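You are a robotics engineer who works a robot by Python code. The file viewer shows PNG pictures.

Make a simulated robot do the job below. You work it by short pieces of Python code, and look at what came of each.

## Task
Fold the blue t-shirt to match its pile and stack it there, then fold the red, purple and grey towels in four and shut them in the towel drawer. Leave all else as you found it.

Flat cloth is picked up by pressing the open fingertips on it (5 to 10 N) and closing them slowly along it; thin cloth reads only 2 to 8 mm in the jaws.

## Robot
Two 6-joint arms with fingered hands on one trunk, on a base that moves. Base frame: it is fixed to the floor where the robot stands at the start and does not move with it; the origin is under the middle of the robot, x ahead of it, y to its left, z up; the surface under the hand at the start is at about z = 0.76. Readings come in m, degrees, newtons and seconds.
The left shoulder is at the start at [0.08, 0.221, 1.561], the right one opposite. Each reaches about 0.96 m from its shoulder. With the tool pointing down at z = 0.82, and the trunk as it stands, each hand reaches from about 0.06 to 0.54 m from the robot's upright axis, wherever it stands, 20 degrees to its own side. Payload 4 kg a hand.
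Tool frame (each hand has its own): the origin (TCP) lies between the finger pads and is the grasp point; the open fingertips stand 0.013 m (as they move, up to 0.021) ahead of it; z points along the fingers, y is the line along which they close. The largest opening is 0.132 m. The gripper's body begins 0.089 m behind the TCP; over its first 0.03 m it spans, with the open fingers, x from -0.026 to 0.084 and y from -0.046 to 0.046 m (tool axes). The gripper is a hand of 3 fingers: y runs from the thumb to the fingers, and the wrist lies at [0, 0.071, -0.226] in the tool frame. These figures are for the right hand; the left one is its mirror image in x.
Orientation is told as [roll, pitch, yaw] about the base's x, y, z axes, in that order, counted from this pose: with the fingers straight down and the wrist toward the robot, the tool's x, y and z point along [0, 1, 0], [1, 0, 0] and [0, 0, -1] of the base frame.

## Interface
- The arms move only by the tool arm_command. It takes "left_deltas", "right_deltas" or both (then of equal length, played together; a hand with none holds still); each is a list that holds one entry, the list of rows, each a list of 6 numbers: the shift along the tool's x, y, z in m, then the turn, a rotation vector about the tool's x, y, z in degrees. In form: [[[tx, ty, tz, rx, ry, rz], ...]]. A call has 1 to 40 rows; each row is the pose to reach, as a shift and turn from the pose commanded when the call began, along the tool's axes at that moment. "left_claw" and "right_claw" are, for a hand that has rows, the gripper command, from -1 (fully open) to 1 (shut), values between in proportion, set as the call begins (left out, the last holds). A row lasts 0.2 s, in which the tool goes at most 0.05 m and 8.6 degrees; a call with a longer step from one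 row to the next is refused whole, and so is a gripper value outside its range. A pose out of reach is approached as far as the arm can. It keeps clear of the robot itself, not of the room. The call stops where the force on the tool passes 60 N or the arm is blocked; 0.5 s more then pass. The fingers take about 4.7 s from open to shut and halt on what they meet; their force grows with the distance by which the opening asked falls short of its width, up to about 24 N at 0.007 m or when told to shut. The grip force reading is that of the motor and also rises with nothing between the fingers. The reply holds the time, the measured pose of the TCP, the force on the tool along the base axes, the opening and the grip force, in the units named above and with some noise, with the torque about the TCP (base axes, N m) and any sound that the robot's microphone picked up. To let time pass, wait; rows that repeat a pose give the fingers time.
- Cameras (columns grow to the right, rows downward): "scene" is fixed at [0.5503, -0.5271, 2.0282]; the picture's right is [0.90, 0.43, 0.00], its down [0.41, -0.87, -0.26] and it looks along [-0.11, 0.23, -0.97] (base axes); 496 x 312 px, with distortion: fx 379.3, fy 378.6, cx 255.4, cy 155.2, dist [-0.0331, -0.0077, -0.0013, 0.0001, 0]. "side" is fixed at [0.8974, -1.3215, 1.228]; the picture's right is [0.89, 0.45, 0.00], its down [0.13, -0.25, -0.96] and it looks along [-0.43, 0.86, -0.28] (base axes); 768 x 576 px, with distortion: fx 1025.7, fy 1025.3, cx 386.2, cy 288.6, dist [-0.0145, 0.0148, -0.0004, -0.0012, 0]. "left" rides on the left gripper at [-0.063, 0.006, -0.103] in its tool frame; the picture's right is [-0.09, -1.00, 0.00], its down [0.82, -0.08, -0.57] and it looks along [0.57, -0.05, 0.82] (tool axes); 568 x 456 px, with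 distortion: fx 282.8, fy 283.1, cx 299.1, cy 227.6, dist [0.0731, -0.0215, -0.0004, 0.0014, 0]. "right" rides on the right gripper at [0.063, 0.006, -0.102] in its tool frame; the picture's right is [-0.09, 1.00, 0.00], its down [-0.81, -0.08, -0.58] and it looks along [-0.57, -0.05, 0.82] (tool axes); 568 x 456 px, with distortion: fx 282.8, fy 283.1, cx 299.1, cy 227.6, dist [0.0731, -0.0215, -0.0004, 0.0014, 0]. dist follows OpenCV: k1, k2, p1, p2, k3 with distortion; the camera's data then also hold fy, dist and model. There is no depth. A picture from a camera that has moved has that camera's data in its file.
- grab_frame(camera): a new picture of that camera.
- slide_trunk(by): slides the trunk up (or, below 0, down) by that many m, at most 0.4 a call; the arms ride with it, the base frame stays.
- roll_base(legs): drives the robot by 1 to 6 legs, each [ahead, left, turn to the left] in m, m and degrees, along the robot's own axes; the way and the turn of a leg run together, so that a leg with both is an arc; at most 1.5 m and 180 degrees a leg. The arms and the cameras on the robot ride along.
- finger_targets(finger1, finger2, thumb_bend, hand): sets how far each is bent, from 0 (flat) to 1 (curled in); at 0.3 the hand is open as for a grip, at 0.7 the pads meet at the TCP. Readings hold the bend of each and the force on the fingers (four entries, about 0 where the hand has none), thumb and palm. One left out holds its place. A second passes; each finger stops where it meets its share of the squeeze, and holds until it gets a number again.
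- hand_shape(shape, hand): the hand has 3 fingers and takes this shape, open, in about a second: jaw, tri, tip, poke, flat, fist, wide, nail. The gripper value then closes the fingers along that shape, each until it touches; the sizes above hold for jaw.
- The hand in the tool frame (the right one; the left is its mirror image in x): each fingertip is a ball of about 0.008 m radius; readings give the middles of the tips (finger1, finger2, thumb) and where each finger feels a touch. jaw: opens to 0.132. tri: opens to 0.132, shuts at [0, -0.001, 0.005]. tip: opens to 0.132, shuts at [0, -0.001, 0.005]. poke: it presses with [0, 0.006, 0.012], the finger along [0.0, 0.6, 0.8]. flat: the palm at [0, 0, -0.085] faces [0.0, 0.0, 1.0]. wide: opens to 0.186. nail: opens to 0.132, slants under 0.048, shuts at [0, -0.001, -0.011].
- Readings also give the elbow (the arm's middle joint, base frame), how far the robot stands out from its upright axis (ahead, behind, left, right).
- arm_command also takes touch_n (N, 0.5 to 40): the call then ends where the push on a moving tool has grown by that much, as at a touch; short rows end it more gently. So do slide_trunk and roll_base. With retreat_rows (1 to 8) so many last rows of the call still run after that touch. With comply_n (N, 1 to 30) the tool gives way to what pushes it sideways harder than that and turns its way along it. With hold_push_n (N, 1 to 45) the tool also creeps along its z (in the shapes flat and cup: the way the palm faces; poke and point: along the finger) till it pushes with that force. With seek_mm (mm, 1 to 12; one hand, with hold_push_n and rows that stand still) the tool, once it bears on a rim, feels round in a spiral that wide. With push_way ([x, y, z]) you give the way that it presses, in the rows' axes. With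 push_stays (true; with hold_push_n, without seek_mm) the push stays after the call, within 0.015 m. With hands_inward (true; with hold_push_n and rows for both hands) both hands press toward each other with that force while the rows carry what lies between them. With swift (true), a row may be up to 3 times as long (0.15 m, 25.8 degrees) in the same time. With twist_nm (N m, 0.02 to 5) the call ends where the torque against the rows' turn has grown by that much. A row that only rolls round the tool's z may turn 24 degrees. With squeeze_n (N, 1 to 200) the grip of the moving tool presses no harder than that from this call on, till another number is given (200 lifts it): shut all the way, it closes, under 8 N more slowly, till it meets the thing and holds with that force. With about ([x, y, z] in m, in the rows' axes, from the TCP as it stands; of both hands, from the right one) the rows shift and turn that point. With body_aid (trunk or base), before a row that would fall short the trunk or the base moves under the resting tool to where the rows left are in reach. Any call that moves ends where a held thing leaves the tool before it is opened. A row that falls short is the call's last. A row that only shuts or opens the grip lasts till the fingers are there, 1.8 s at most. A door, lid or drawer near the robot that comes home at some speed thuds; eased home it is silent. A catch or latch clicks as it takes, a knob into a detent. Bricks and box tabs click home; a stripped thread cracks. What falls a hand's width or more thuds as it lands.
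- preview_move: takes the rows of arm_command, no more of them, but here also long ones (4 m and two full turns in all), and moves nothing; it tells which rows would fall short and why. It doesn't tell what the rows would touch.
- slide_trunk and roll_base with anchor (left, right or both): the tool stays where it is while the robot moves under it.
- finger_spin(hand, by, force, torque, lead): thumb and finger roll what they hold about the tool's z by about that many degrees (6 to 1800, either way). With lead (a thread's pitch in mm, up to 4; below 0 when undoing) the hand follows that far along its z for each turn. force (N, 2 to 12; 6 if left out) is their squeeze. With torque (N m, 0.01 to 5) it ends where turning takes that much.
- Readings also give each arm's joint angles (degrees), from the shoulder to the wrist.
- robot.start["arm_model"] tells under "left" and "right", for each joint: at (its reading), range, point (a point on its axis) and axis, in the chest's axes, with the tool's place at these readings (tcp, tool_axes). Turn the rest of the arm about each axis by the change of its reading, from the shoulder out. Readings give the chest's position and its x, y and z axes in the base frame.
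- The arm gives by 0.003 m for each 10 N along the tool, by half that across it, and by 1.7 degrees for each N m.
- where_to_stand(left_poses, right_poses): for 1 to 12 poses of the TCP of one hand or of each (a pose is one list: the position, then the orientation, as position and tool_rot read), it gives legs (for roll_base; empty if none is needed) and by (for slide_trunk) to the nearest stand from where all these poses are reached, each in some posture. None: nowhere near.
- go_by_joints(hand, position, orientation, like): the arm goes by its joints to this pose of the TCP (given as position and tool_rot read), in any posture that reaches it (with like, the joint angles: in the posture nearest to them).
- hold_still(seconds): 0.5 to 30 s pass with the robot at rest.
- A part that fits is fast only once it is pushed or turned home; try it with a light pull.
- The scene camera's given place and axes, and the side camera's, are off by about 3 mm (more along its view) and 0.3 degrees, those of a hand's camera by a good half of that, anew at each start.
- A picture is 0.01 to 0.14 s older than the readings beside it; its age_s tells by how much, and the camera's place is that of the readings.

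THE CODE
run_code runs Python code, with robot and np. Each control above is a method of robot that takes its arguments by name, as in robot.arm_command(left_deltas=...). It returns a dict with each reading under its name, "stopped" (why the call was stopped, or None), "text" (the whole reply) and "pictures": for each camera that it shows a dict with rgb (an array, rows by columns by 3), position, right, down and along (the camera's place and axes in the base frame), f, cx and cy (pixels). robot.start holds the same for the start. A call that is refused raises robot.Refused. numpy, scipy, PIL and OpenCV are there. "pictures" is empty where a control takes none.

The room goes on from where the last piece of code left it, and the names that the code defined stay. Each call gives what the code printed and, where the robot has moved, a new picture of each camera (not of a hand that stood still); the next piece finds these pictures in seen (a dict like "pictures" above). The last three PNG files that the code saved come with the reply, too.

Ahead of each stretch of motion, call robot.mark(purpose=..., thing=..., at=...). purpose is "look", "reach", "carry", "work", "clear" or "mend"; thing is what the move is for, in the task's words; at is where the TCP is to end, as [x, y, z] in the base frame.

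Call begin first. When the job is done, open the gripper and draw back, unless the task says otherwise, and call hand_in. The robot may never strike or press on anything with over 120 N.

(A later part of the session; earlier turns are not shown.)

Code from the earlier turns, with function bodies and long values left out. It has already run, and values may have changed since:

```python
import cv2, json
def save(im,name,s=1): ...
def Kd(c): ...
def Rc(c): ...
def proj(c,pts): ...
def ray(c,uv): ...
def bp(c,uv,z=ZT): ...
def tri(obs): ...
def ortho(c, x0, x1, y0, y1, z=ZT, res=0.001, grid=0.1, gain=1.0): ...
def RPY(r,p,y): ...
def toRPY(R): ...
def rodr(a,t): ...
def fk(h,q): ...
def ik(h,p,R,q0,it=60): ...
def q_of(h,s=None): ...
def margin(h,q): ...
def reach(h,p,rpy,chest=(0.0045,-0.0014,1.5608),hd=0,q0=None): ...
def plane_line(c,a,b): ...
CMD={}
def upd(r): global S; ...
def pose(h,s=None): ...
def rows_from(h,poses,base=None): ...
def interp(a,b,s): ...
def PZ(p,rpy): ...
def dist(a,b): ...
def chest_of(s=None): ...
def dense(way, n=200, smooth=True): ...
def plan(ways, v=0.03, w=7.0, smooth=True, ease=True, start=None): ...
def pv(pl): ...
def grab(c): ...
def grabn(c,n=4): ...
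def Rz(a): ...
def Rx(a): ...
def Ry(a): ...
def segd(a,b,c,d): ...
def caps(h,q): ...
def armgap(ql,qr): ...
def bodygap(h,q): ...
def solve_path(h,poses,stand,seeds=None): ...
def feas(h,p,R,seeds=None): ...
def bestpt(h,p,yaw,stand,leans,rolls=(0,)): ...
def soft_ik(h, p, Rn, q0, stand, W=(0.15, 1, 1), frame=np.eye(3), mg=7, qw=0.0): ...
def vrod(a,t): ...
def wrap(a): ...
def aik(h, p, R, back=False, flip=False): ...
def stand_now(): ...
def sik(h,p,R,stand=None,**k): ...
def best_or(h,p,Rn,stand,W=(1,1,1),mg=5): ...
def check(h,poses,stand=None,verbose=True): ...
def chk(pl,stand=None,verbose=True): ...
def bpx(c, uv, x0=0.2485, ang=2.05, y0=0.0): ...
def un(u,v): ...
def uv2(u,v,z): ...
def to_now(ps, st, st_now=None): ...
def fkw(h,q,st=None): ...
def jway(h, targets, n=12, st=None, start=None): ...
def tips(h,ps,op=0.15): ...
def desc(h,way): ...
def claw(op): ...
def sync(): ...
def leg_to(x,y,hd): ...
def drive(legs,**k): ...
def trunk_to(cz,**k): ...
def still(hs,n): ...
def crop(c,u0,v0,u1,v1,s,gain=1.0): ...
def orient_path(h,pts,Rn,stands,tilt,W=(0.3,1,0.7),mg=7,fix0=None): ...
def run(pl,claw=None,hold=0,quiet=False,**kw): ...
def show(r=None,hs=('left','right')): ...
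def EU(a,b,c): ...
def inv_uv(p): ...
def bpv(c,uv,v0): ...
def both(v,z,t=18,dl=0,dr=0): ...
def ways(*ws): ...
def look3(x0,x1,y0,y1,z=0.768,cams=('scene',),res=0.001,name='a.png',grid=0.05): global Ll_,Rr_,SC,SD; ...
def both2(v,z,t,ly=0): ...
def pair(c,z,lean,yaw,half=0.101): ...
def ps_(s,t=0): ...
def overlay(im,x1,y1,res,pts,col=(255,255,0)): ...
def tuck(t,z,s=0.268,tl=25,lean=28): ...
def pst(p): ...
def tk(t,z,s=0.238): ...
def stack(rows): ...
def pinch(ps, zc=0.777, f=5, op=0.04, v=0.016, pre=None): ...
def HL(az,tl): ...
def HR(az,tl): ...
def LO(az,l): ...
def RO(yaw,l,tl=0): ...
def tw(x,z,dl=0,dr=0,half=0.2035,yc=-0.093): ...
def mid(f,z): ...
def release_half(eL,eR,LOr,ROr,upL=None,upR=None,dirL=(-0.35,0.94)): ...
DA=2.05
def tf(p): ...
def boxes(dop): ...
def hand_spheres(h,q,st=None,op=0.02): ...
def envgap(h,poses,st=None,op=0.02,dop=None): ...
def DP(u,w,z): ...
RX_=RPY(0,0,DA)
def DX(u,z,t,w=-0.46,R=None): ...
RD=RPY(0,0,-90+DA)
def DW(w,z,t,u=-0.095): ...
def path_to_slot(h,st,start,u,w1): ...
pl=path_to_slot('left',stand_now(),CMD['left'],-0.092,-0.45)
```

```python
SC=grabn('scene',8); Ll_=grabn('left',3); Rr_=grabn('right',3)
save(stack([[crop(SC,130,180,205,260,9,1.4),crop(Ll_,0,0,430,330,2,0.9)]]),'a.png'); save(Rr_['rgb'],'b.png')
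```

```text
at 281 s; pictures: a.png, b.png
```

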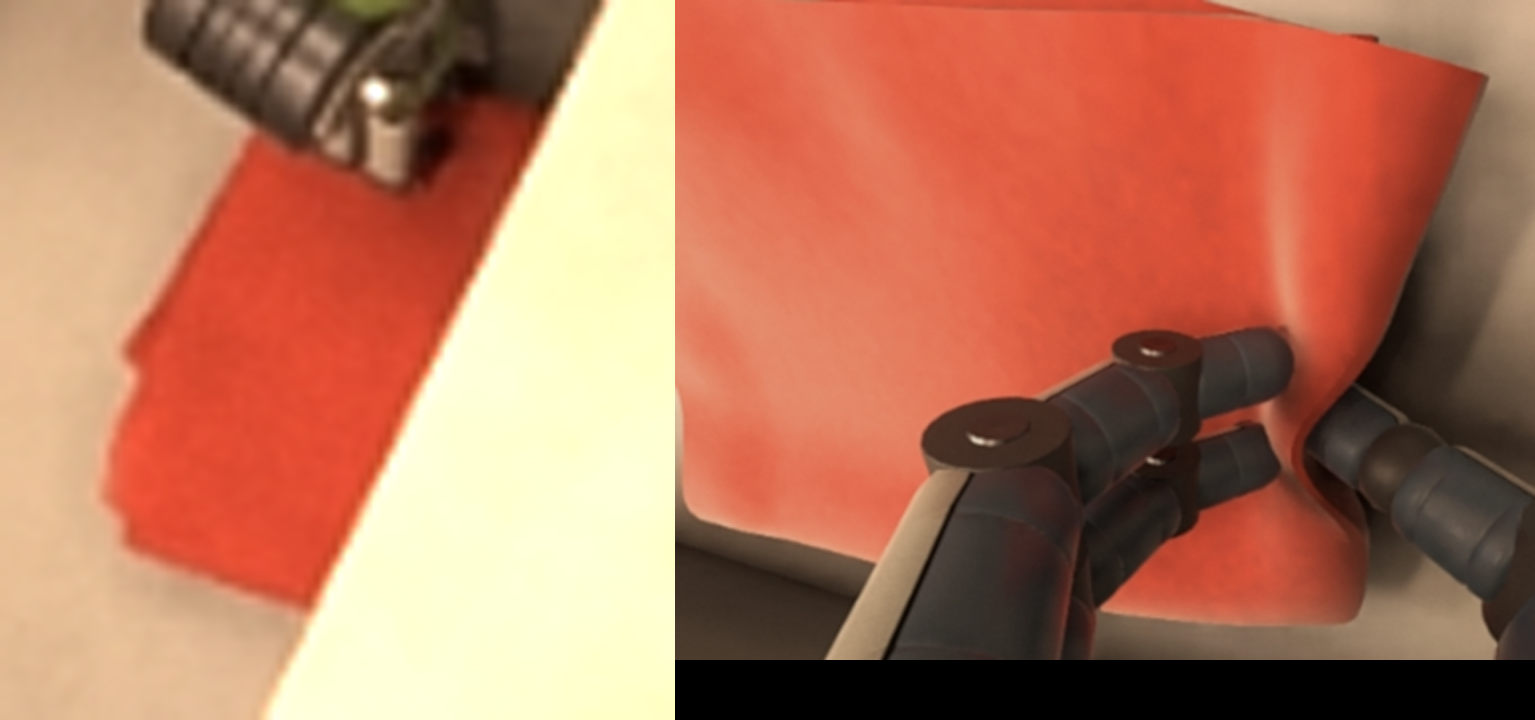

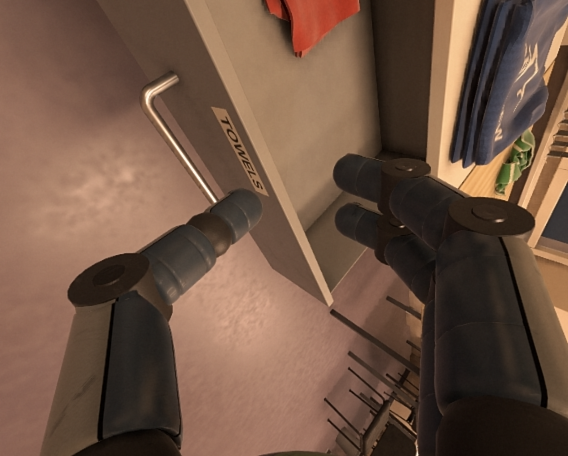

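```python
Rr_=grabn('right',8)
save(crop(Rr_,255,0,370,70,11,1.6),'a.png')
```

```text
at 281 s; pictures: a.png
```

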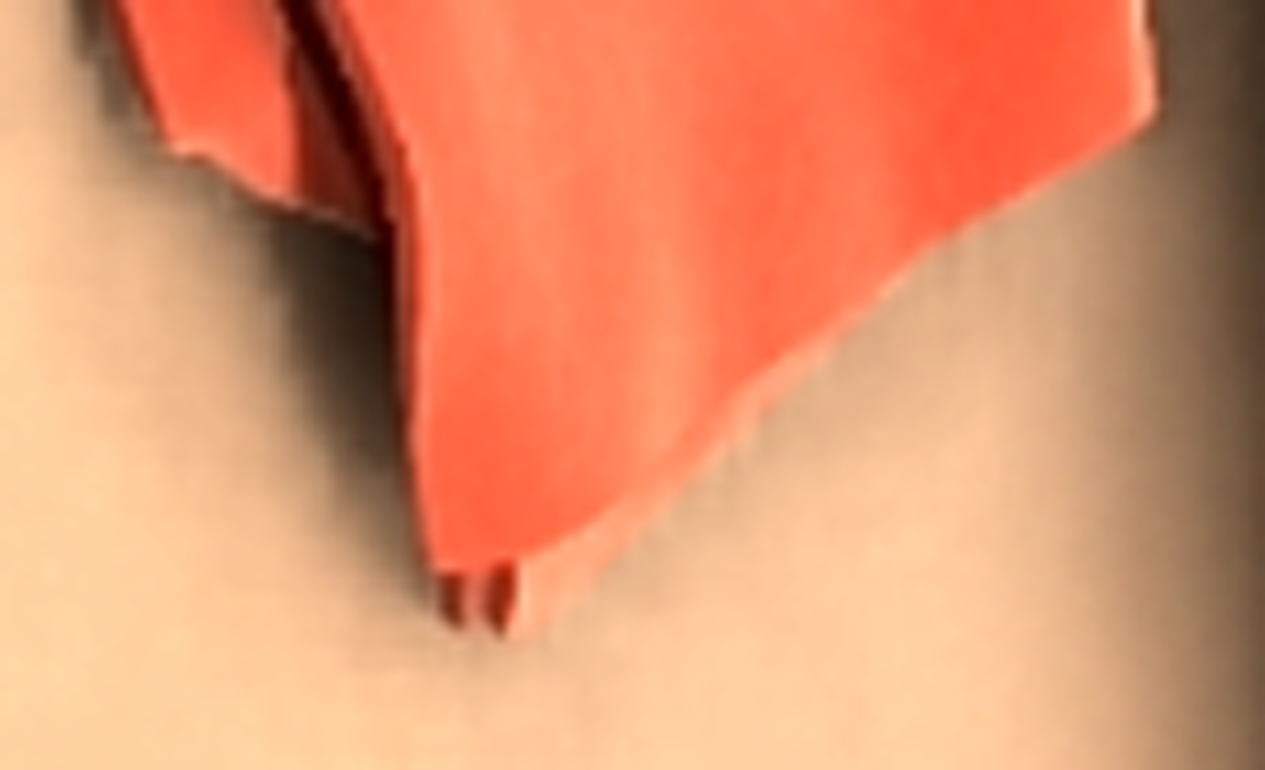

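```python
U=-0.092
robot.mark(purpose='mend',thing='red towel',at=DP(U,-0.45,0.604).tolist())
pl=plan({'left':[DW(-0.53,0.685,24,U),DW(-0.63,0.785,34,U),DW(-0.73,0.835,42,U)]},v=0.024)
print(envgap('left',pl['left']))
if chk(pl):
    r=run(pl,hold=3); Rr_=grabn('right',4); save(crop(Rr_,230,0,480,200,4,1.6),'a.png')
```

```text
{'top': (0.041, 1), 'front': (0.151, 0), 'wallL': (0.027, 0), 'wallR': (0.255, 16), 'floor': (0.019, 0), 'pile': (0.09, 16)}
left margin 14.9 (row 16/17) jump 5.6 body 0.12 worst q [-53.  43.  37.  -0. -78.  10.] end [-53.  43.  37.  -0. -78.  10.]
  arm gap 0.124
t 285.2 stopped  base [0.0595, -0.1254, -44.9] cz 1.3904
  left [0.1806, -0.7301, 0.8345] [0.0, -42.0, -88.4] F [0.3, -0.8, -0.5] T [0.08, 0.07, -0.04] open 0.007 gf 23.6 q [-54, 42, 41, 0, -80, 10]
at 286 s; pictures: scene, left, side, a.png
```

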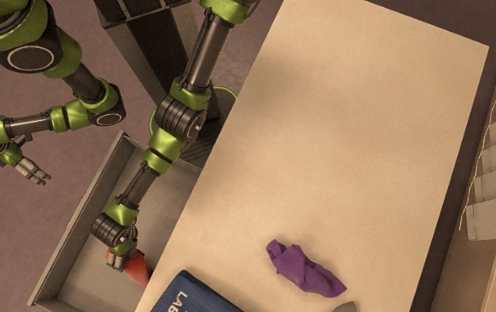

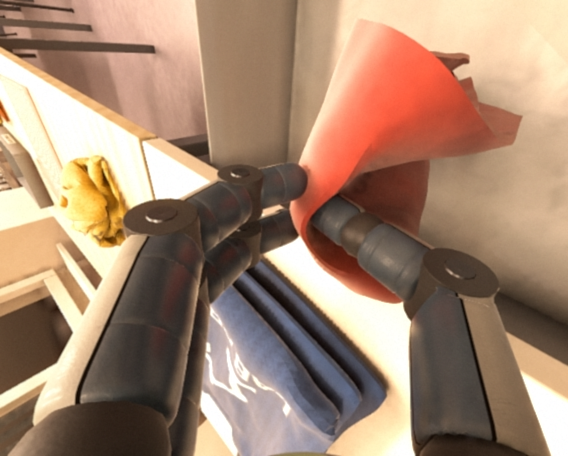

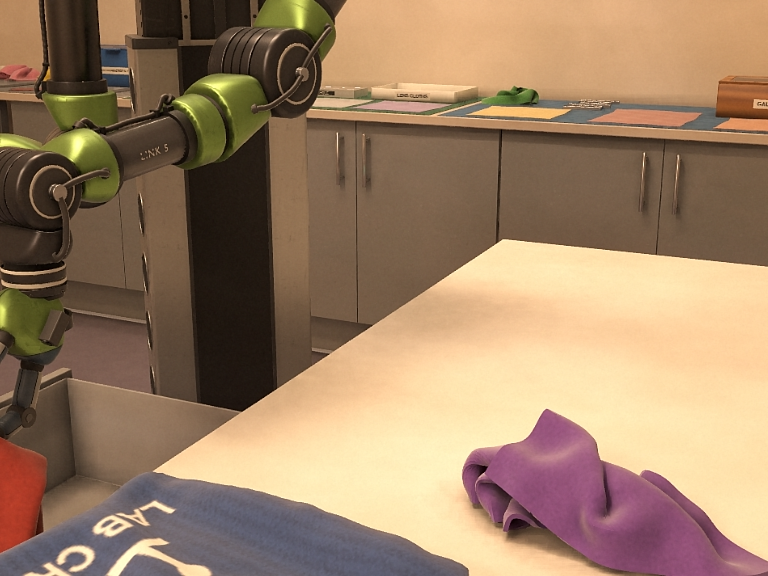

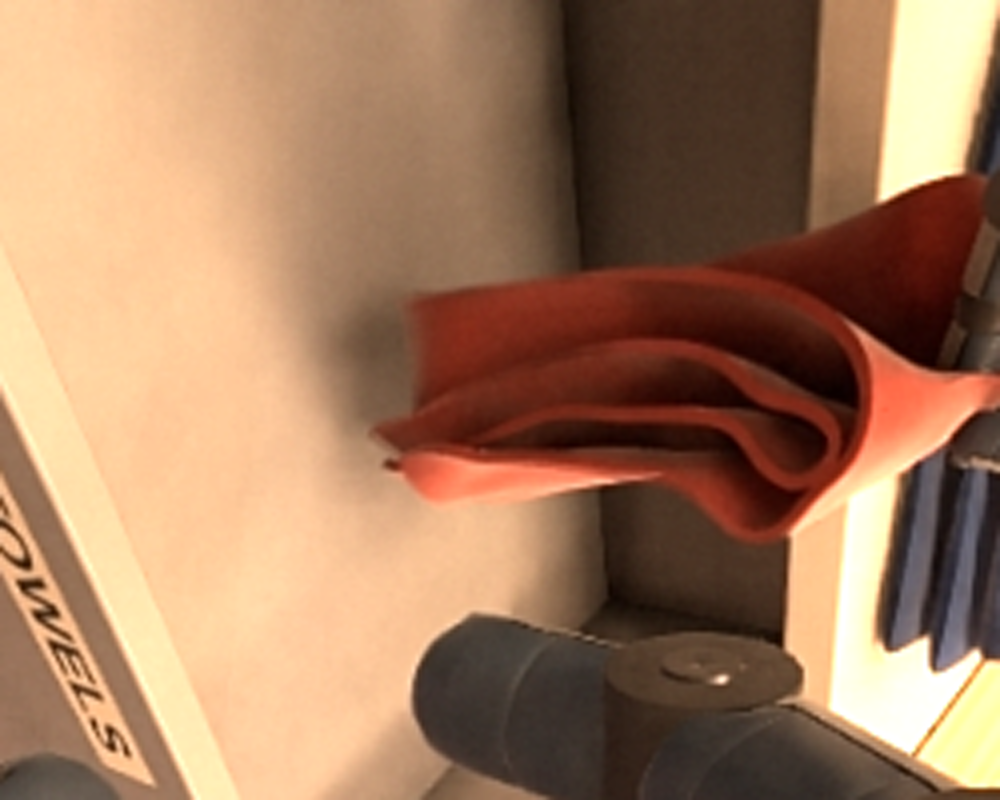

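```python
Ll_=grabn('left',3)
for a_,b_ in (((333,75),(521,117)),((323.5,108),(469,57)),((326,116),(462,54))):
    x_,e=tri([(Rr_,a_),(Ll_,b_)]); print(tf(x_),np.round(e,4))
save(crop(Ll_,290,0,540,320,3,1.0),'a.png')
```

```text
[-0.1118 -0.6898  0.6248] [0.0013 0.0013]
[-0.1425 -0.7367  0.6169] [0.006 0.006]
[-0.1454 -0.7448  0.6218] [0.0024 0.0024]
at 288 s; pictures: a.png
```

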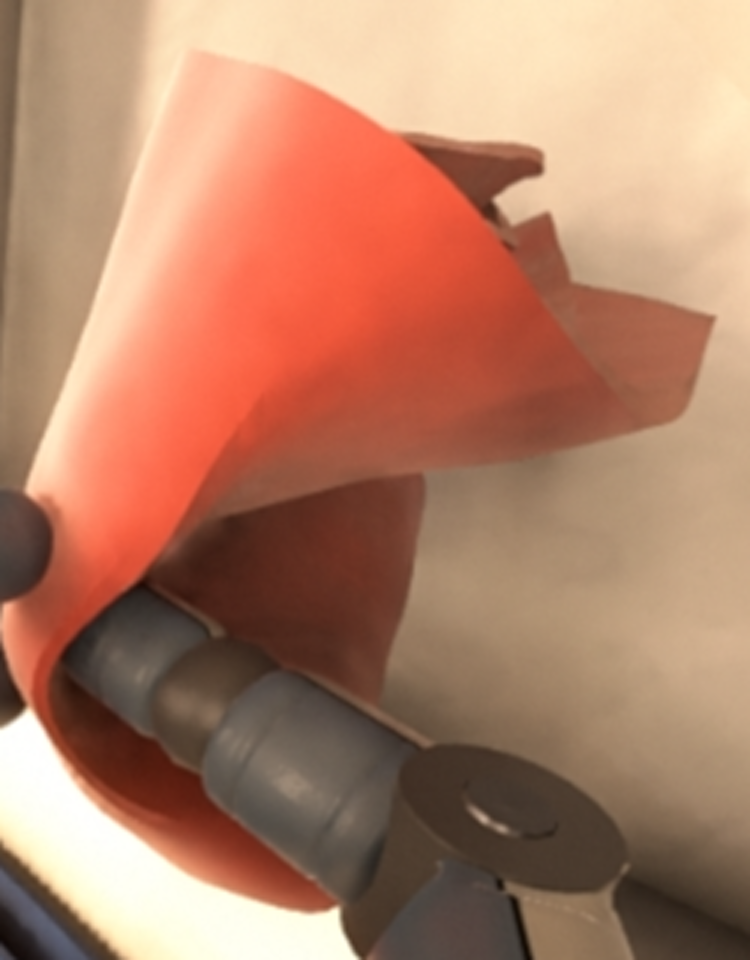

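```python
def DF(s,z,t,phi,u1=-0.11,w1=-0.545):
    A=Rz(DA+phi); return (DP(u1,w1,z)+A@[0,-s,0],A@Rx(-t)@RPY(0,0,90))
keys=((0.23,0.835,24),(0.19,0.795,24),(0.125,0.745,23),(0.07,0.685,21),(0.02,0.622,18),(0,0.604,17))
for cz in (1.33,1.39):
  st=stand_now()[:3]+(cz,)
  for phi in (0,6,12):
    ps=[DF(s,z,t,phi) for s,z,t in keys]; q,m=sik('left',[p for p,R in ps],[R for p,R in ps],st)
    print(cz,phi,m.round(0),q[:,3:].round(0).astype(int).tolist(),{k:v for k,v in envgap('left',ps,st).items() if v[0]<0.03})
```

```text
1.33 0 [20. 23. 27. 36. 35. 34.] [[-25, -27, -152], [-27, -26, -149], [-31, -26, -145], [-39, -23, -136], [-51, -19, -121], [-55, -19, -117]] {'top': (0.021, 4), 'wallL': (0.016, 5), 'floor': (0.011, 5)}
1.33 6 [28. 33. 38. 40. 34. 33.] [[-33, -29, -142], [-36, -29, -139], [-40, -29, -134], [-48, -27, -124], [-59, -25, -110], [-62, -25, -106]] {'top': (0.023, 4), 'wallL': (0.014, 5), 'floor': (0.011, 5)}
1.33 12 [29. 34. 41. 39. 32. 31.] [[-40, -33, -135], [-43, -33, -131], [-47, -34, -125], [-54, -32, -115], [-63, -31, -102], [-65, -31, -98]] {'top': (0.024, 3), 'wallL': (0.015, 5), 'floor': (0.011, 5)}
1.39 0 [ 6. 15. 25. 21.  7.  2.] [[-51, -14, -125], [-52, -15, -123], [-54, -16, -121], [-74, -15, -99], [-110, -16, -59], [-119, -17, -50]] {'top': (0.021, 4), 'wallL': (0.021, 5), 'floor': (0.011, 5)}
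1.39 6 [ 7. 15. 24. 20.  3. -4.] [[-57, -19, -117], [-59, -19, -114], [-61, -21, -110], [-77, -20, -92], [-104, -22, -61], [-114, -24, -49]] {'top': (0.023, 4), 'wallL': (0.02, 5), 'floor': (0.011, 5)}
1.39 12 [ 10.  16.  24.  19.  -3. -11.] [[-60, -24, -112], [-63, -24, -108], [-66, -26, -103], [-78, -26, -88], [-103, -28, -57], [-109, -29, -48]] {'top': (0.024, 3), 'wallL': (0.021, 5), 'floor': (0.013, 5)}
at 288 s; pictures: none, as the robot has not moved
```

```python
r=trunk_to(1.34,anchor='left')
tg=DF(0.23,0.83,22,2,u1=-0.105)
w=jway('left',[tg],12); p0=CMD['left'][0]; w=[(p0+(tg[0]-p0)*(i+1)/12,R) for i,(p,R) in enumerate(w)]
pl=plan({'left':w},v=0.02,w=8); print(envgap('left',pl['left']))
if chk(pl):
    r=run(pl,hold=3); Rr_=grabn('right',4); save(crop(Rr_,200,0,480,220,3.5,1.6),'a.png')
```

```text
{'top': (0.059, 8), 'front': (0.229, 20), 'wallL': (0.275, 7), 'wallR': (0.209, 24), 'floor': (0.231, 5), 'pile': (0.028, 10)}
left margin 21.9 (row 24/25) jump 7.9 body 0.18 worst q [ -54.   41.   44.  -27.  -26. -149.] end [ -54.   41.   44.  -27.  -26. -149.]
  arm gap 0.132
t 295.6 stopped  base [0.0595, -0.1254, -44.9] cz 1.3407
  left [0.1793, -0.7778, 0.8292] [0.4, 22.1, 94.3] F [0.9, -0.6, -0.9] T [0.06, 0.18, -0.03] open 0.0066 gf 23.8 q [-55, 40, 45, -27, -26, -148]
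at 296 s; pictures: scene, right, left, side, a.png
```

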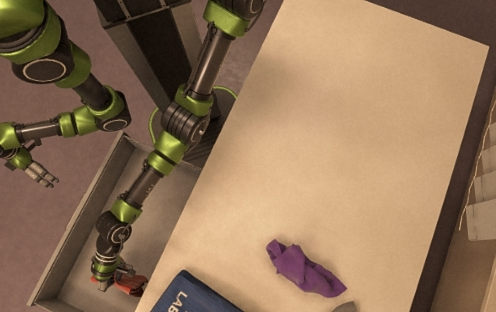

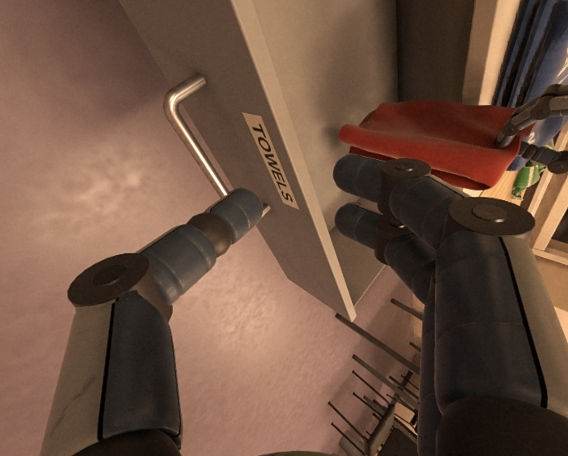

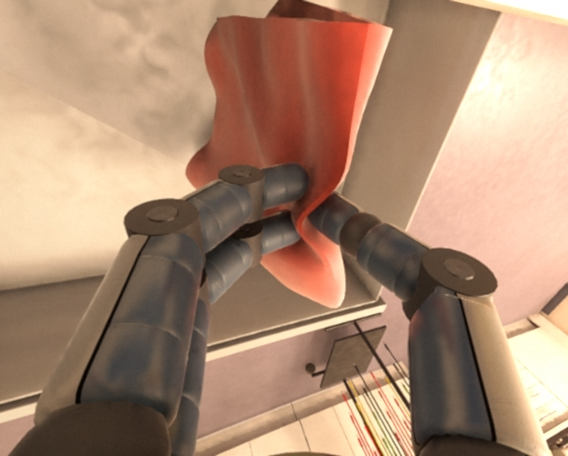

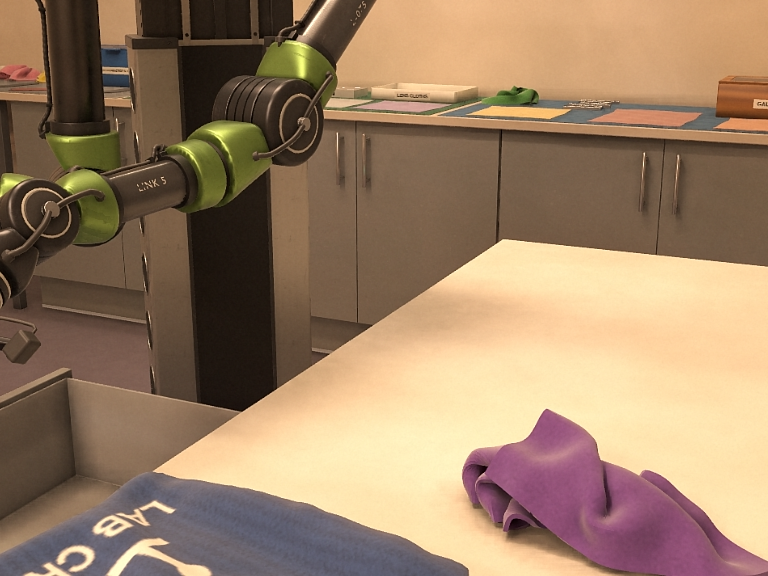

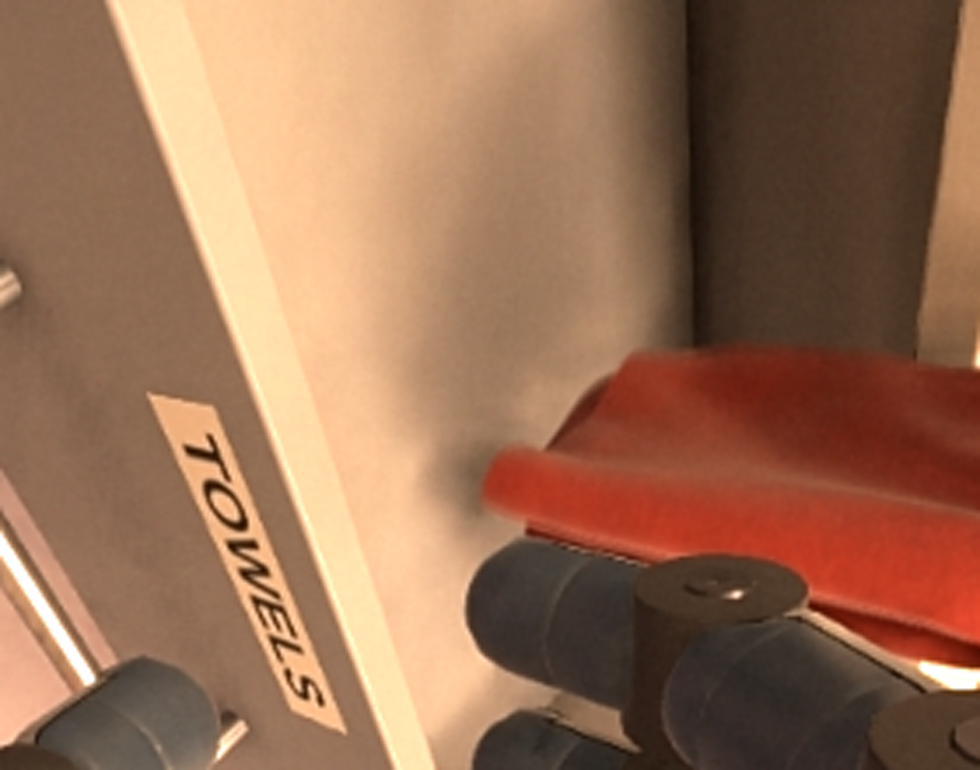

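```python
keys=((0.255,0.81,23),(0.21,0.787,23),(0.13,0.735,22),(0.07,0.676,20),(0.02,0.624,18),(0,0.604,17))
pl=plan({'left':[DF(s,z,t,2,u1=-0.105) for s,z,t in keys]},v=0.016); print(envgap('left',pl['left']))
if chk(pl):
    r=run(pl,hold=1); Rr_=grabn('right',6); save(crop(Rr_,240,0,420,150,5,1.6),'b.png'); look3(-0.12,0.3,-1.0,-0.3,z=0.59,cams=('scene','left'))
```

```text
{'top': (0.015, 18), 'front': (0.158, 24), 'wallL': (0.013, 24), 'wallR': (0.18, 2), 'floor': (0.011, 24), 'pile': (0.042, 7)}
left margin -10.5 (row 2/25) jump 29.2 body 0.11 worst q [ -54.   55.   12.  -69.  -12. -106.] end [ -61.   12.   52.  -63.  -19. -107.]
  arm gap 0.111
at 296 s; pictures: none, as the robot has not moved
```

```python
keys=((0.228,0.805,23),(0.195,0.783,23),(0.125,0.732,22),(0.065,0.674,20),(0.015,0.623,18),(-0.003,0.604,16))
pl=plan({'left':[DF(s,z,t,3,u1=-0.108) for s,z,t in keys]},v=0.016); print(envgap('left',pl['left']))
if chk(pl):
    r=run(pl,hold=1); Rr_=grabn('right',6); save(crop(Rr_,240,0,420,150,5,1.6),'b.png'); look3(-0.12,0.3,-1.0,-0.3,z=0.59,cams=('scene','left'))
```

```text
{'top': (0.018, 16), 'front': (0.152, 22), 'wallL': (0.016, 22), 'wallR': (0.2, 1), 'floor': (0.011, 22), 'pile': (0.043, 5)}
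left margin 16.4 (row 1/23) jump 7.1 body 0.10 worst q [ -55.   41.   38.  -37.  -22. -139.] end [ -62.   12.   53.  -60.  -21. -109.]
  arm gap 0.107
t 303.3 stopped  base [0.0595, -0.1254, -44.9] cz 1.3408
  left [0.1582, -0.5453, 0.6039] [0.0, 16.2, 95.2] F [0.5, -2.2, 1.3] T [0.2, 0.08, 0.06] open 0.007 gf 23.9 q [-63, 12, 53, -62, -21, -107]
at 303 s; pictures: scene, left, side, b.png, a.png
```

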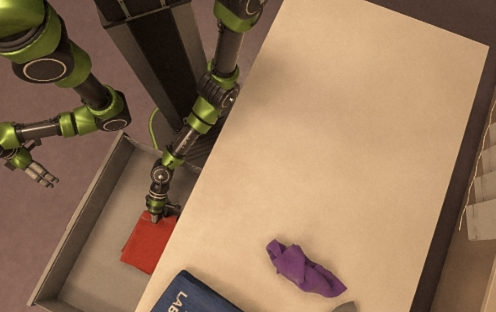

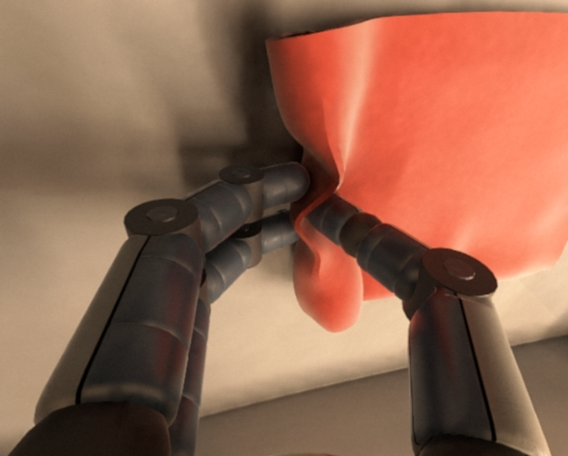

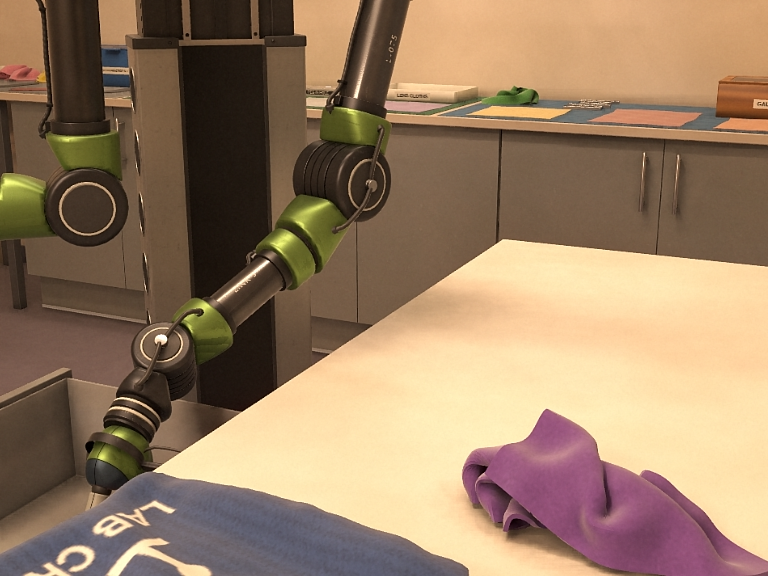

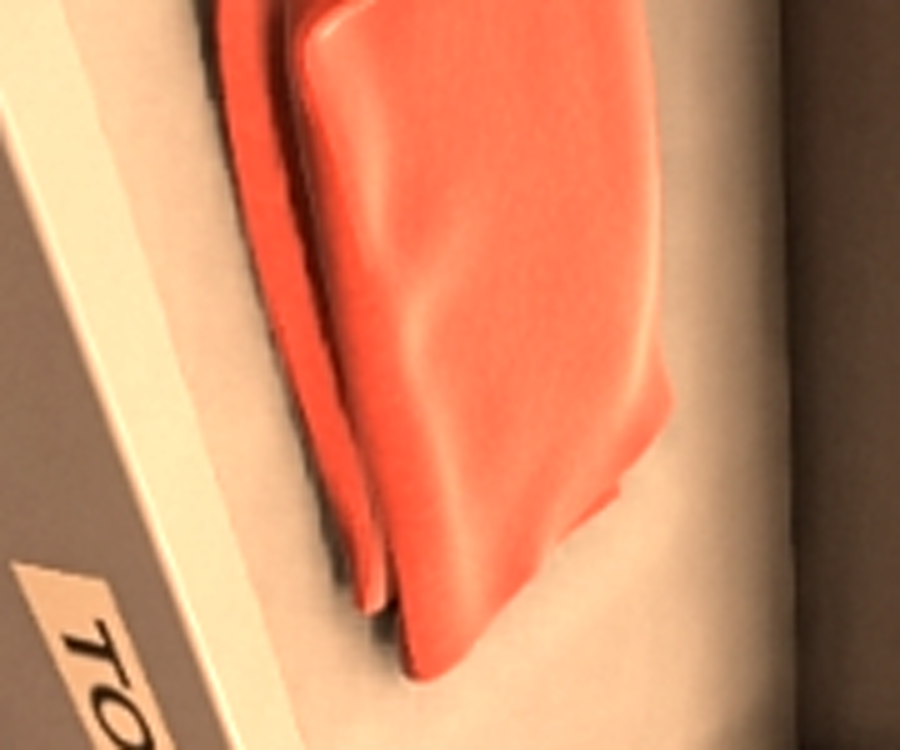

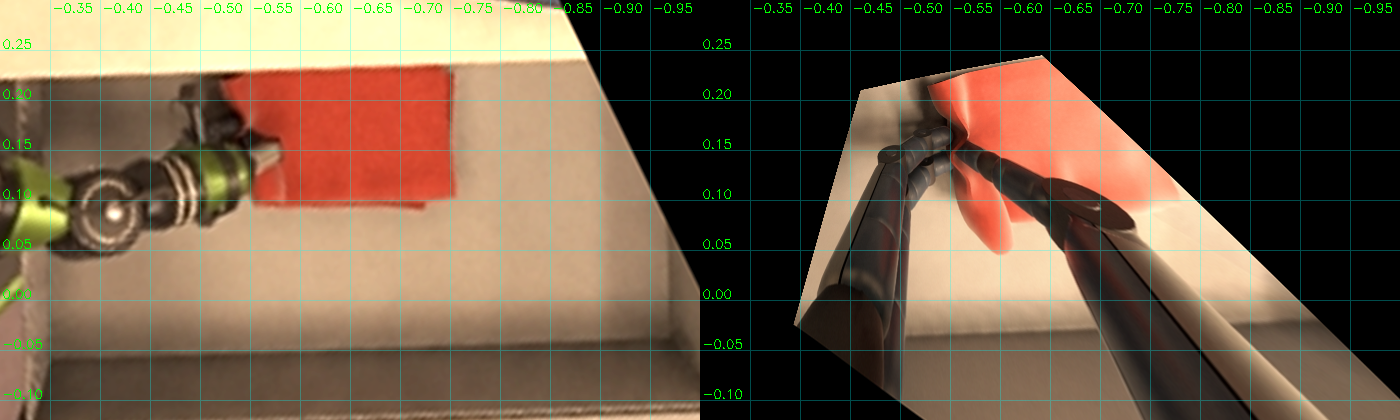

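```python
keys=((-0.004,0.605,15),(-0.008,0.606,14),(-0.014,0.607,12),(-0.021,0.609,10),(-0.028,0.612,8),(-0.035,0.617,7),(-0.04,0.628,6),(-0.042,0.645,6))
a=[DF(s,z,t,3,u1=-0.108) for s,z,t in keys]
up=[DF(-0.04,0.75,8,3,u1=-0.115),DF(-0.03,0.86,14,6,u1=-0.115)]
pl={'left':a+plan({'left':up},v=0.03,start={'left':a[-1]})['left']}; print(envgap('left',pl['left'],op=0.035))
robot.mark(purpose='clear',thing='red towel',at=up[-1][0].tolist())
if chk(pl):
    r=run(pl,claw={'left':claw(0.04)},hold=1); look3(-0.12,0.3,-1.0,-0.3,z=0.595,cams=('scene','left'))
```

```text
{'top': (0.022, 7), 'front': (0.147, 2), 'wallL': (0.021, 0), 'wallR': (0.38, 0), 'floor': (0.01, 0), 'pile': (0.173, 0)}
left margin 21.2 (row 16/17) jump 6.5 body 0.10 worst q [ -65.    4.  108.  -25.  -64. -151.] end [ -65.    4.  108.  -25.  -64. -151.]
  arm gap 0.027
t 307.3 stopped  base [0.0595, -0.1254, -44.9] cz 1.3407
  left [0.1479, -0.5189, 0.8594] [0.1, 13.9, 98.4] F [0.1, -0.8, 0.5] T [0.16, 0.04, -0.02] open 0.0406 gf 0.2 q [-66, 4, 108, -26, -64, -150]
at 307 s; pictures: scene, left, side, a.png
```

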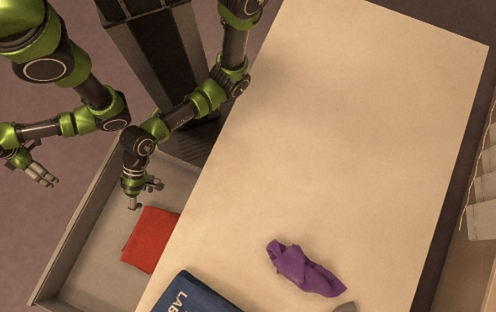

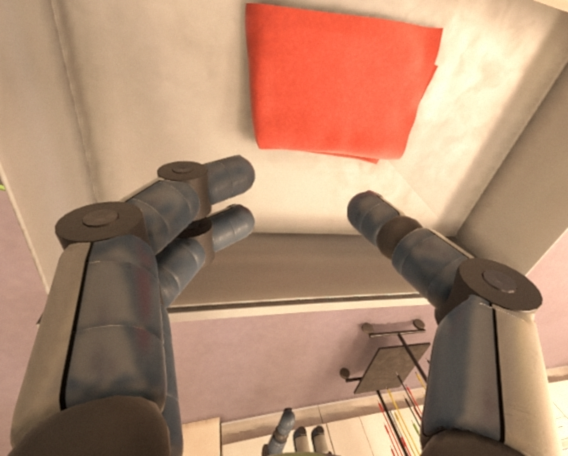

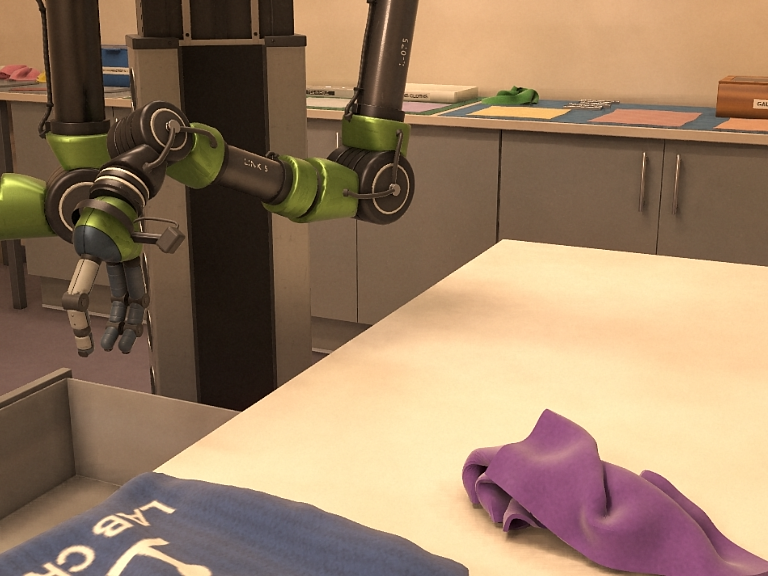

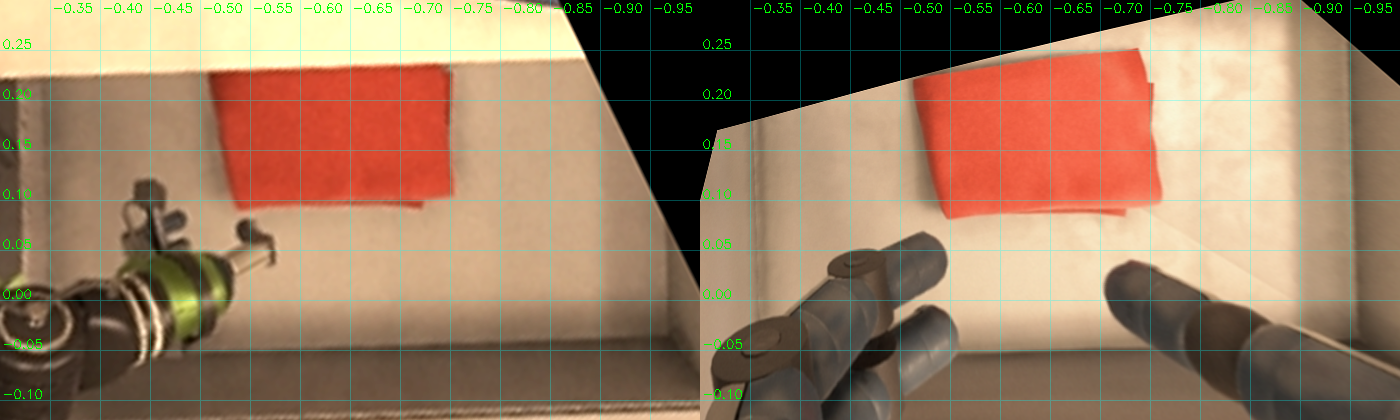

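```python
SD=grabn('side',3); SC=grabn('scene',8)
save(stack([[crop(SC,255,225,365,312,8,1.3),crop(SD,450,395,650,545,3.5,1.2)]]),'a.png')
for z in (0.82,0.835,0.85):
    v=ray(SD,(547.5,408.5))[0]; x_=SD['position']+v*(z-SD['position'][2])/v[2]; print(x_,proj(SC,x_))
```

```text
[ 0.6124 -0.3866  0.82  ] [[292.2216 223.3333]]
[ 0.6228 -0.4209  0.835 ] [[291.2766 234.5186]]
[ 0.6333 -0.4553  0.85  ] [[290.2911 246.1486]]
at 307 s; pictures: a.png
```

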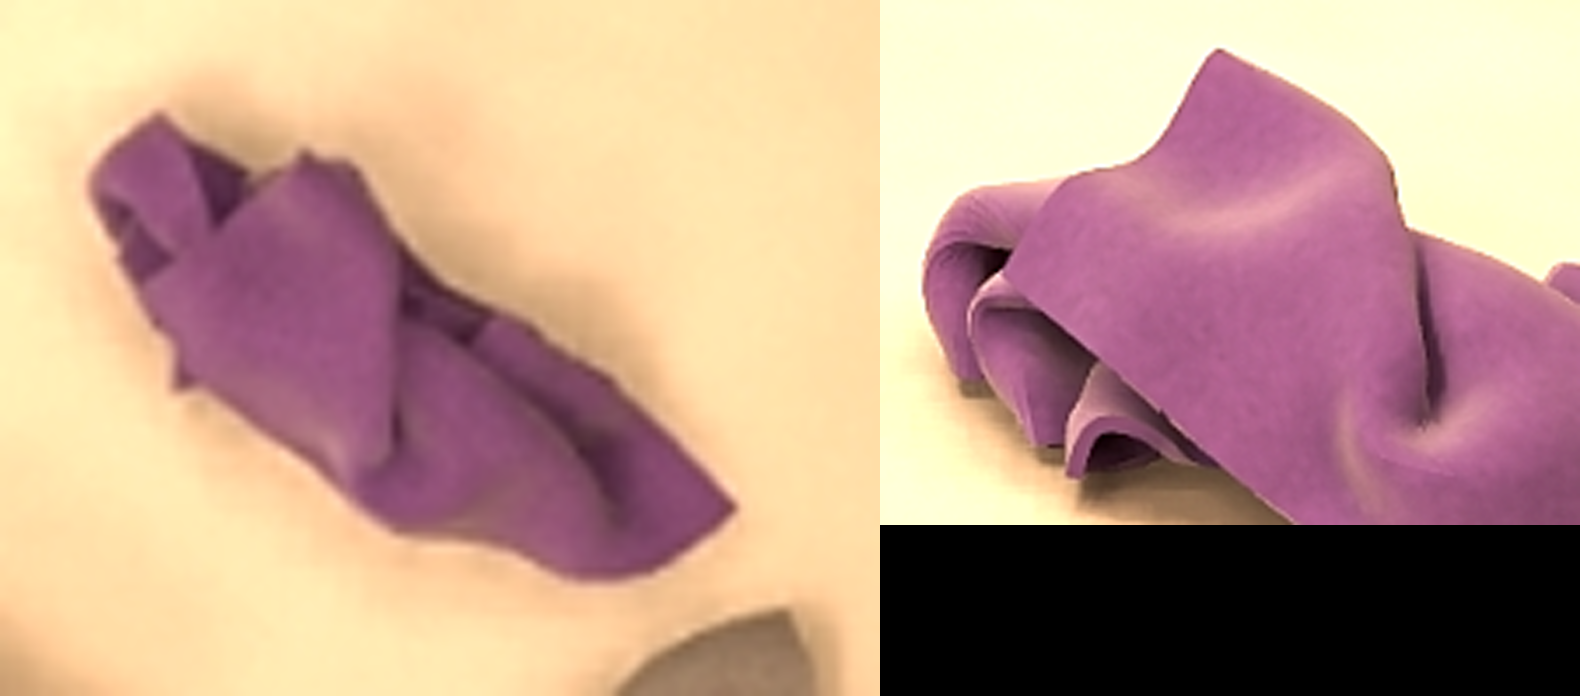

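```python
STP=(0.17,-0.14,0,1.47)
robot.mark(purpose='reach',thing='purple towel',at=[0.69,-0.49,0.93])
r=trunk_to(1.47)
print([tips(h,CMD[h])[:,2].min() for h in CMD])
r=drive([leg_to(*STP[:3])]); show()
tR=(np.array([0.68,-0.49,0.93]),Ry(-8)@RPY(0,0,90)); tL=(np.array([0.55,0.10,1.02]),HL(-55,45))
wl=jway('left',[tL],10); wr=jway('right',[tR],10); desc('right',wr[1::2]); desc('left',wl[1::2])
pl=plan({'left':wl,'right':wr},v=0.04,w=8); print(envgap('right',pl['right']))
if not r['stopped'] and chk(pl) and min(w[0][2] for w in wl+wr)>0.9:
    r=run(pl,claw={'right':claw(0.045),'left':claw(0.045)},hold=1); Rr_=grabn('right',3); save(Rr_['rgb'][::-1,::-1],'a.png',2)
```

```text
[np.float64(0.9575635825536887), np.float64(0.8966701819859624)]
t 312.0 stopped  base [0.1673, -0.141, 0.3] cz 1.4691
  left [0.5087, -0.3528, 0.989] [0.0, 14.0, 143.4] F [1.3, 0.7, -0.1] T [-0.11, 0.18, -0.1] open 0.0406 gf 0.0 q [-66, 4, 108, -26, -64, -150]
  right [0.3463, -0.6304, 0.9601] [-0.3, -45.4, 30.5] F [1.5, 2.0, -0.5] T [-0.23, 0.15, -0.13] open 0.0316 gf 0.1 q [90, -7, 117, 5, -112, -118]
   [ 0.404 -0.636  0.941] [  0. -36.  40.] tipz 0.886
   [ 0.469 -0.629  0.928] [ -0. -27.  51.] tipz 0.882
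   [ 0.539 -0.605  0.921] [ -2. -18.  63.] tipz 0.886
   [ 0.612 -0.56   0.922] [-5. -9. 76.] tipz 0.897
   [ 0.68 -0.49  0.93] [-8.  0. 90.] tipz 0.917
   [ 0.577 -0.238  0.968] [  8.   8. 158.] tipz 0.944
   [ 0.603 -0.127  0.961] [ 16.   4. 172.] tipz 0.943
   [ 0.599 -0.032  0.967] [  25.    1. -174.] tipz 0.954
   [0.578 0.042 0.987] [  35.   -0. -160.] tipz 0.976
   [0.55 0.1  1.02] [  45.    0. -145.] tipz 1.011
{'top': (0.144, 9), 'front': (0.407, 0), 'wallL': (0.243, 14), 'wallR': (0.355, 6), 'floor': (0.329, 9), 'pile': (0.056, 6)}
left margin 5.1 (row 14/15) jump 8.9 body -0.01 worst q [  34.  -29.  135.   37.  -62. -167.] end [  34.  -29.  135.   37.  -62. -167.]
right margin 4.3 (row 0/15) jump 7.2 body 0.12 worst q [  87.   -7.  116.    4. -111. -117.] end [   9.    5.  101.  -38.  -91. -101.]
  arm gap 0.043
!! off target left (np.float64(0.0640370986225953), np.float64(15.853612888587074))
!! off target right (np.float64(0.04920701169548908), np.float64(7.9870520716615605))
  * left hand out of reach, approached as far as the arm can row 13 (row 13: the arm would meet the robot's body; short by 0.029 m and 7.0 degrees)
t 315.3 stopped  base [0.1673, -0.141, 0.3] cz 1.4691
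  left [0.5757, 0.0499, 0.9895] [36.2, 0.0, -158.2] F [0.9, -1.2, 0.2] T [0.14, 0.08, -0.02] open 0.0441 gf 0.1 q [17, -24, 130, 27, -62, -165]
  right [0.6484, -0.5274, 0.9251] [-6.4, -4.3, 83.4] F [-0.6, -0.9, 0.4] T [0.14, -0.12, 0.02] open 0.0433 gf 0.1 q [17, 3, 103, -34, -93, -103]
at 315 s; pictures: scene, right, left, side, a.png
```

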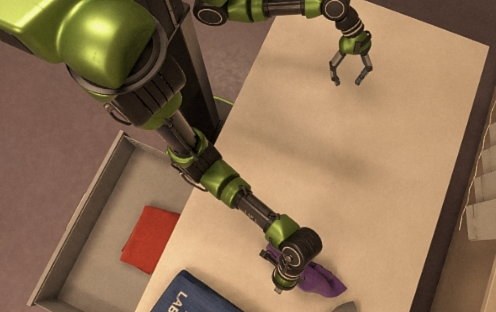

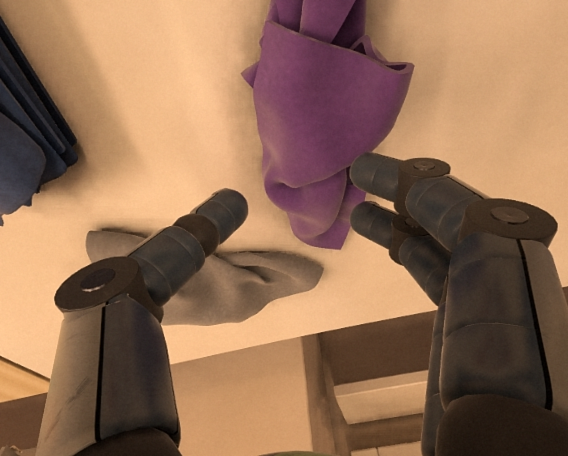

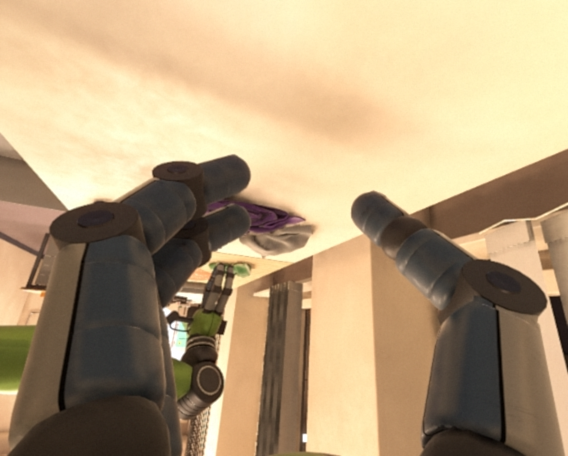

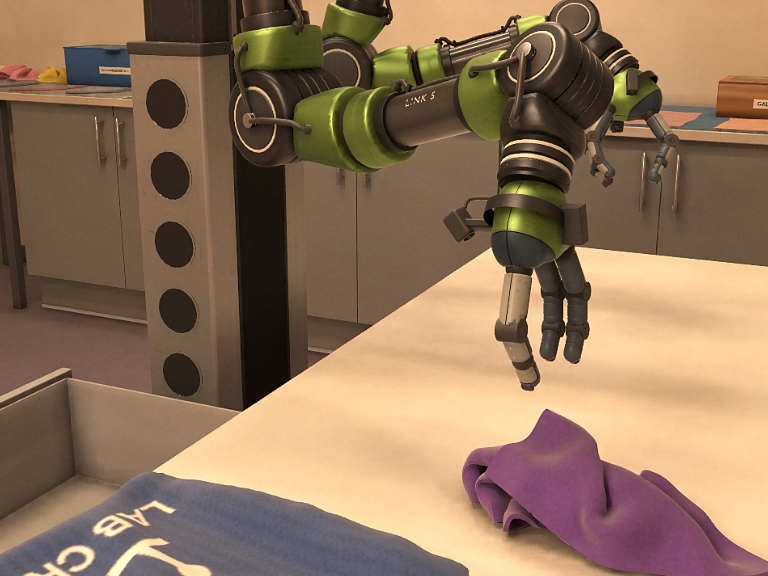

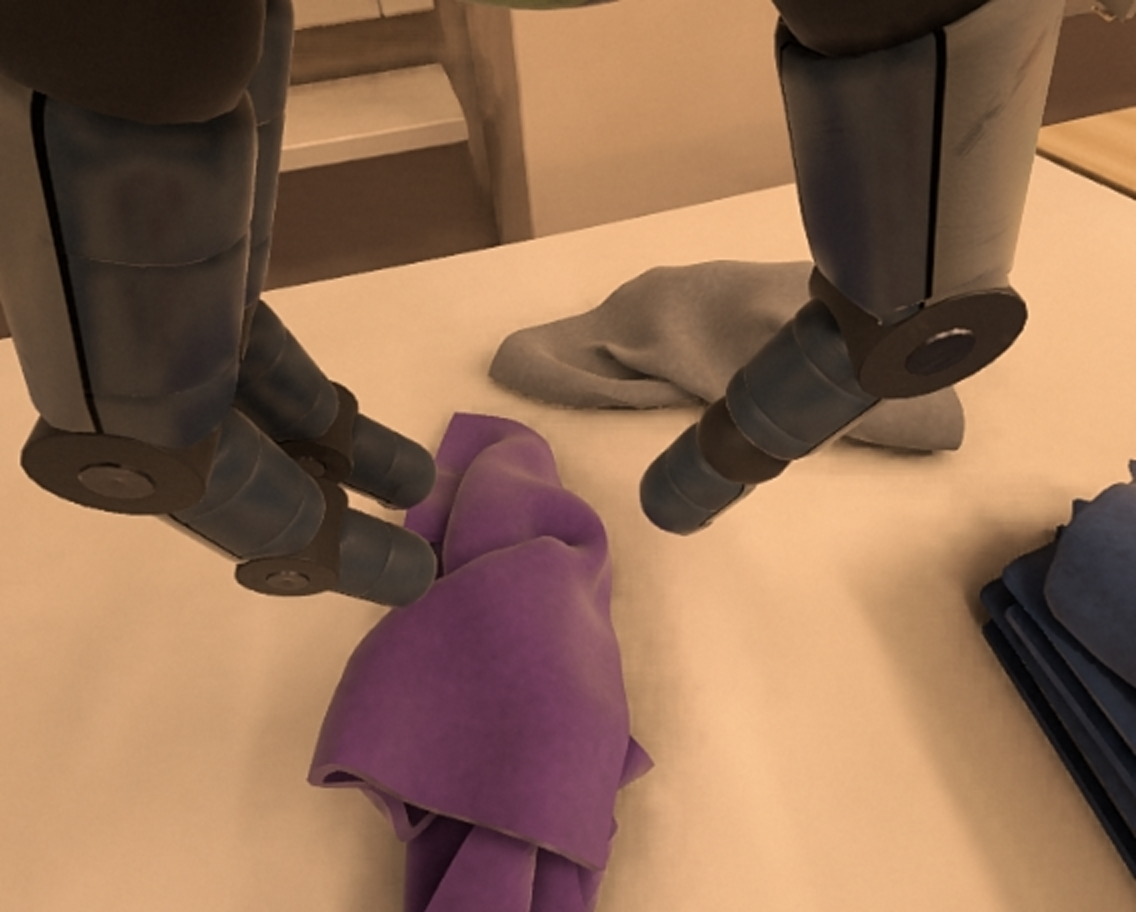

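```python
def chk(pl,stand=None,verbose=True):
    o={h:check(h,pl[h],stand,verbose) for h in pl}
    ql=o['left'][2] if 'left' in o else [q_of('left')]*len(o['right'][2])
    qr=o['right'][2] if 'right' in o else [q_of('right')]*len(o['left'][2])
    ag=min(armgap(a,b) for a,b in list(zip(ql,qr))[::2]+[(ql[-1],qr[-1])])
    bg=min(min(bodygap(h,x) for x in o[h][2]) for h in o)
    j0=max(np.abs(o[h][2][0]-q_of(h)).max() for h in o) if stand is None else 0
    if verbose: print('  arm gap %.3f body %.3f first step %.0f'%(ag,bg,j0))
    return min(v[0] for v in o.values())>1.0 and max(v[1] for v in o.values())<25 and ag>0.0 and bg>0.022 and j0<25
print([round(bodygap('left',q_of('left')),3)])
SD=grabn('side',2)
PK,e=tri([(Rr_,(413,66)),(SD,(547.5,408.5))]); print('peak',PK,e)
CP,e=tri([(Rr_,(268,22)),(SD,(486,473))]); print('corner',CP,e,np.linalg.norm(CP-PK))
print('fold',tri([(Rr_,(392,128)),(SD,(596,440))]))
print('grey tip',bp(Rr_,(323,270),0.768),'grey right',bp(Rr_,(88,232),0.768))
save(crop(Rr_,75,215,335,335,5,1.7)[::-1,::-1],'a.png')
```

```text
[np.float64(0.038)]
peak [ 0.63   -0.4503  0.8466] [0.0019727768947418677, 0.0019727768947420074]
corner [ 0.5978 -0.5239  0.8059] [0.001629707402424799, 0.0016297074024248727] 0.09008875746825525
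fold (array([ 0.6766, -0.4515,  0.8227]), [0.004281910675207734, 0.0042819106752077524])
grey tip [ 0.8795 -0.5275  0.768 ] grey right [ 0.7377 -0.7647  0.768 ]
at 315 s; pictures: a.png
```

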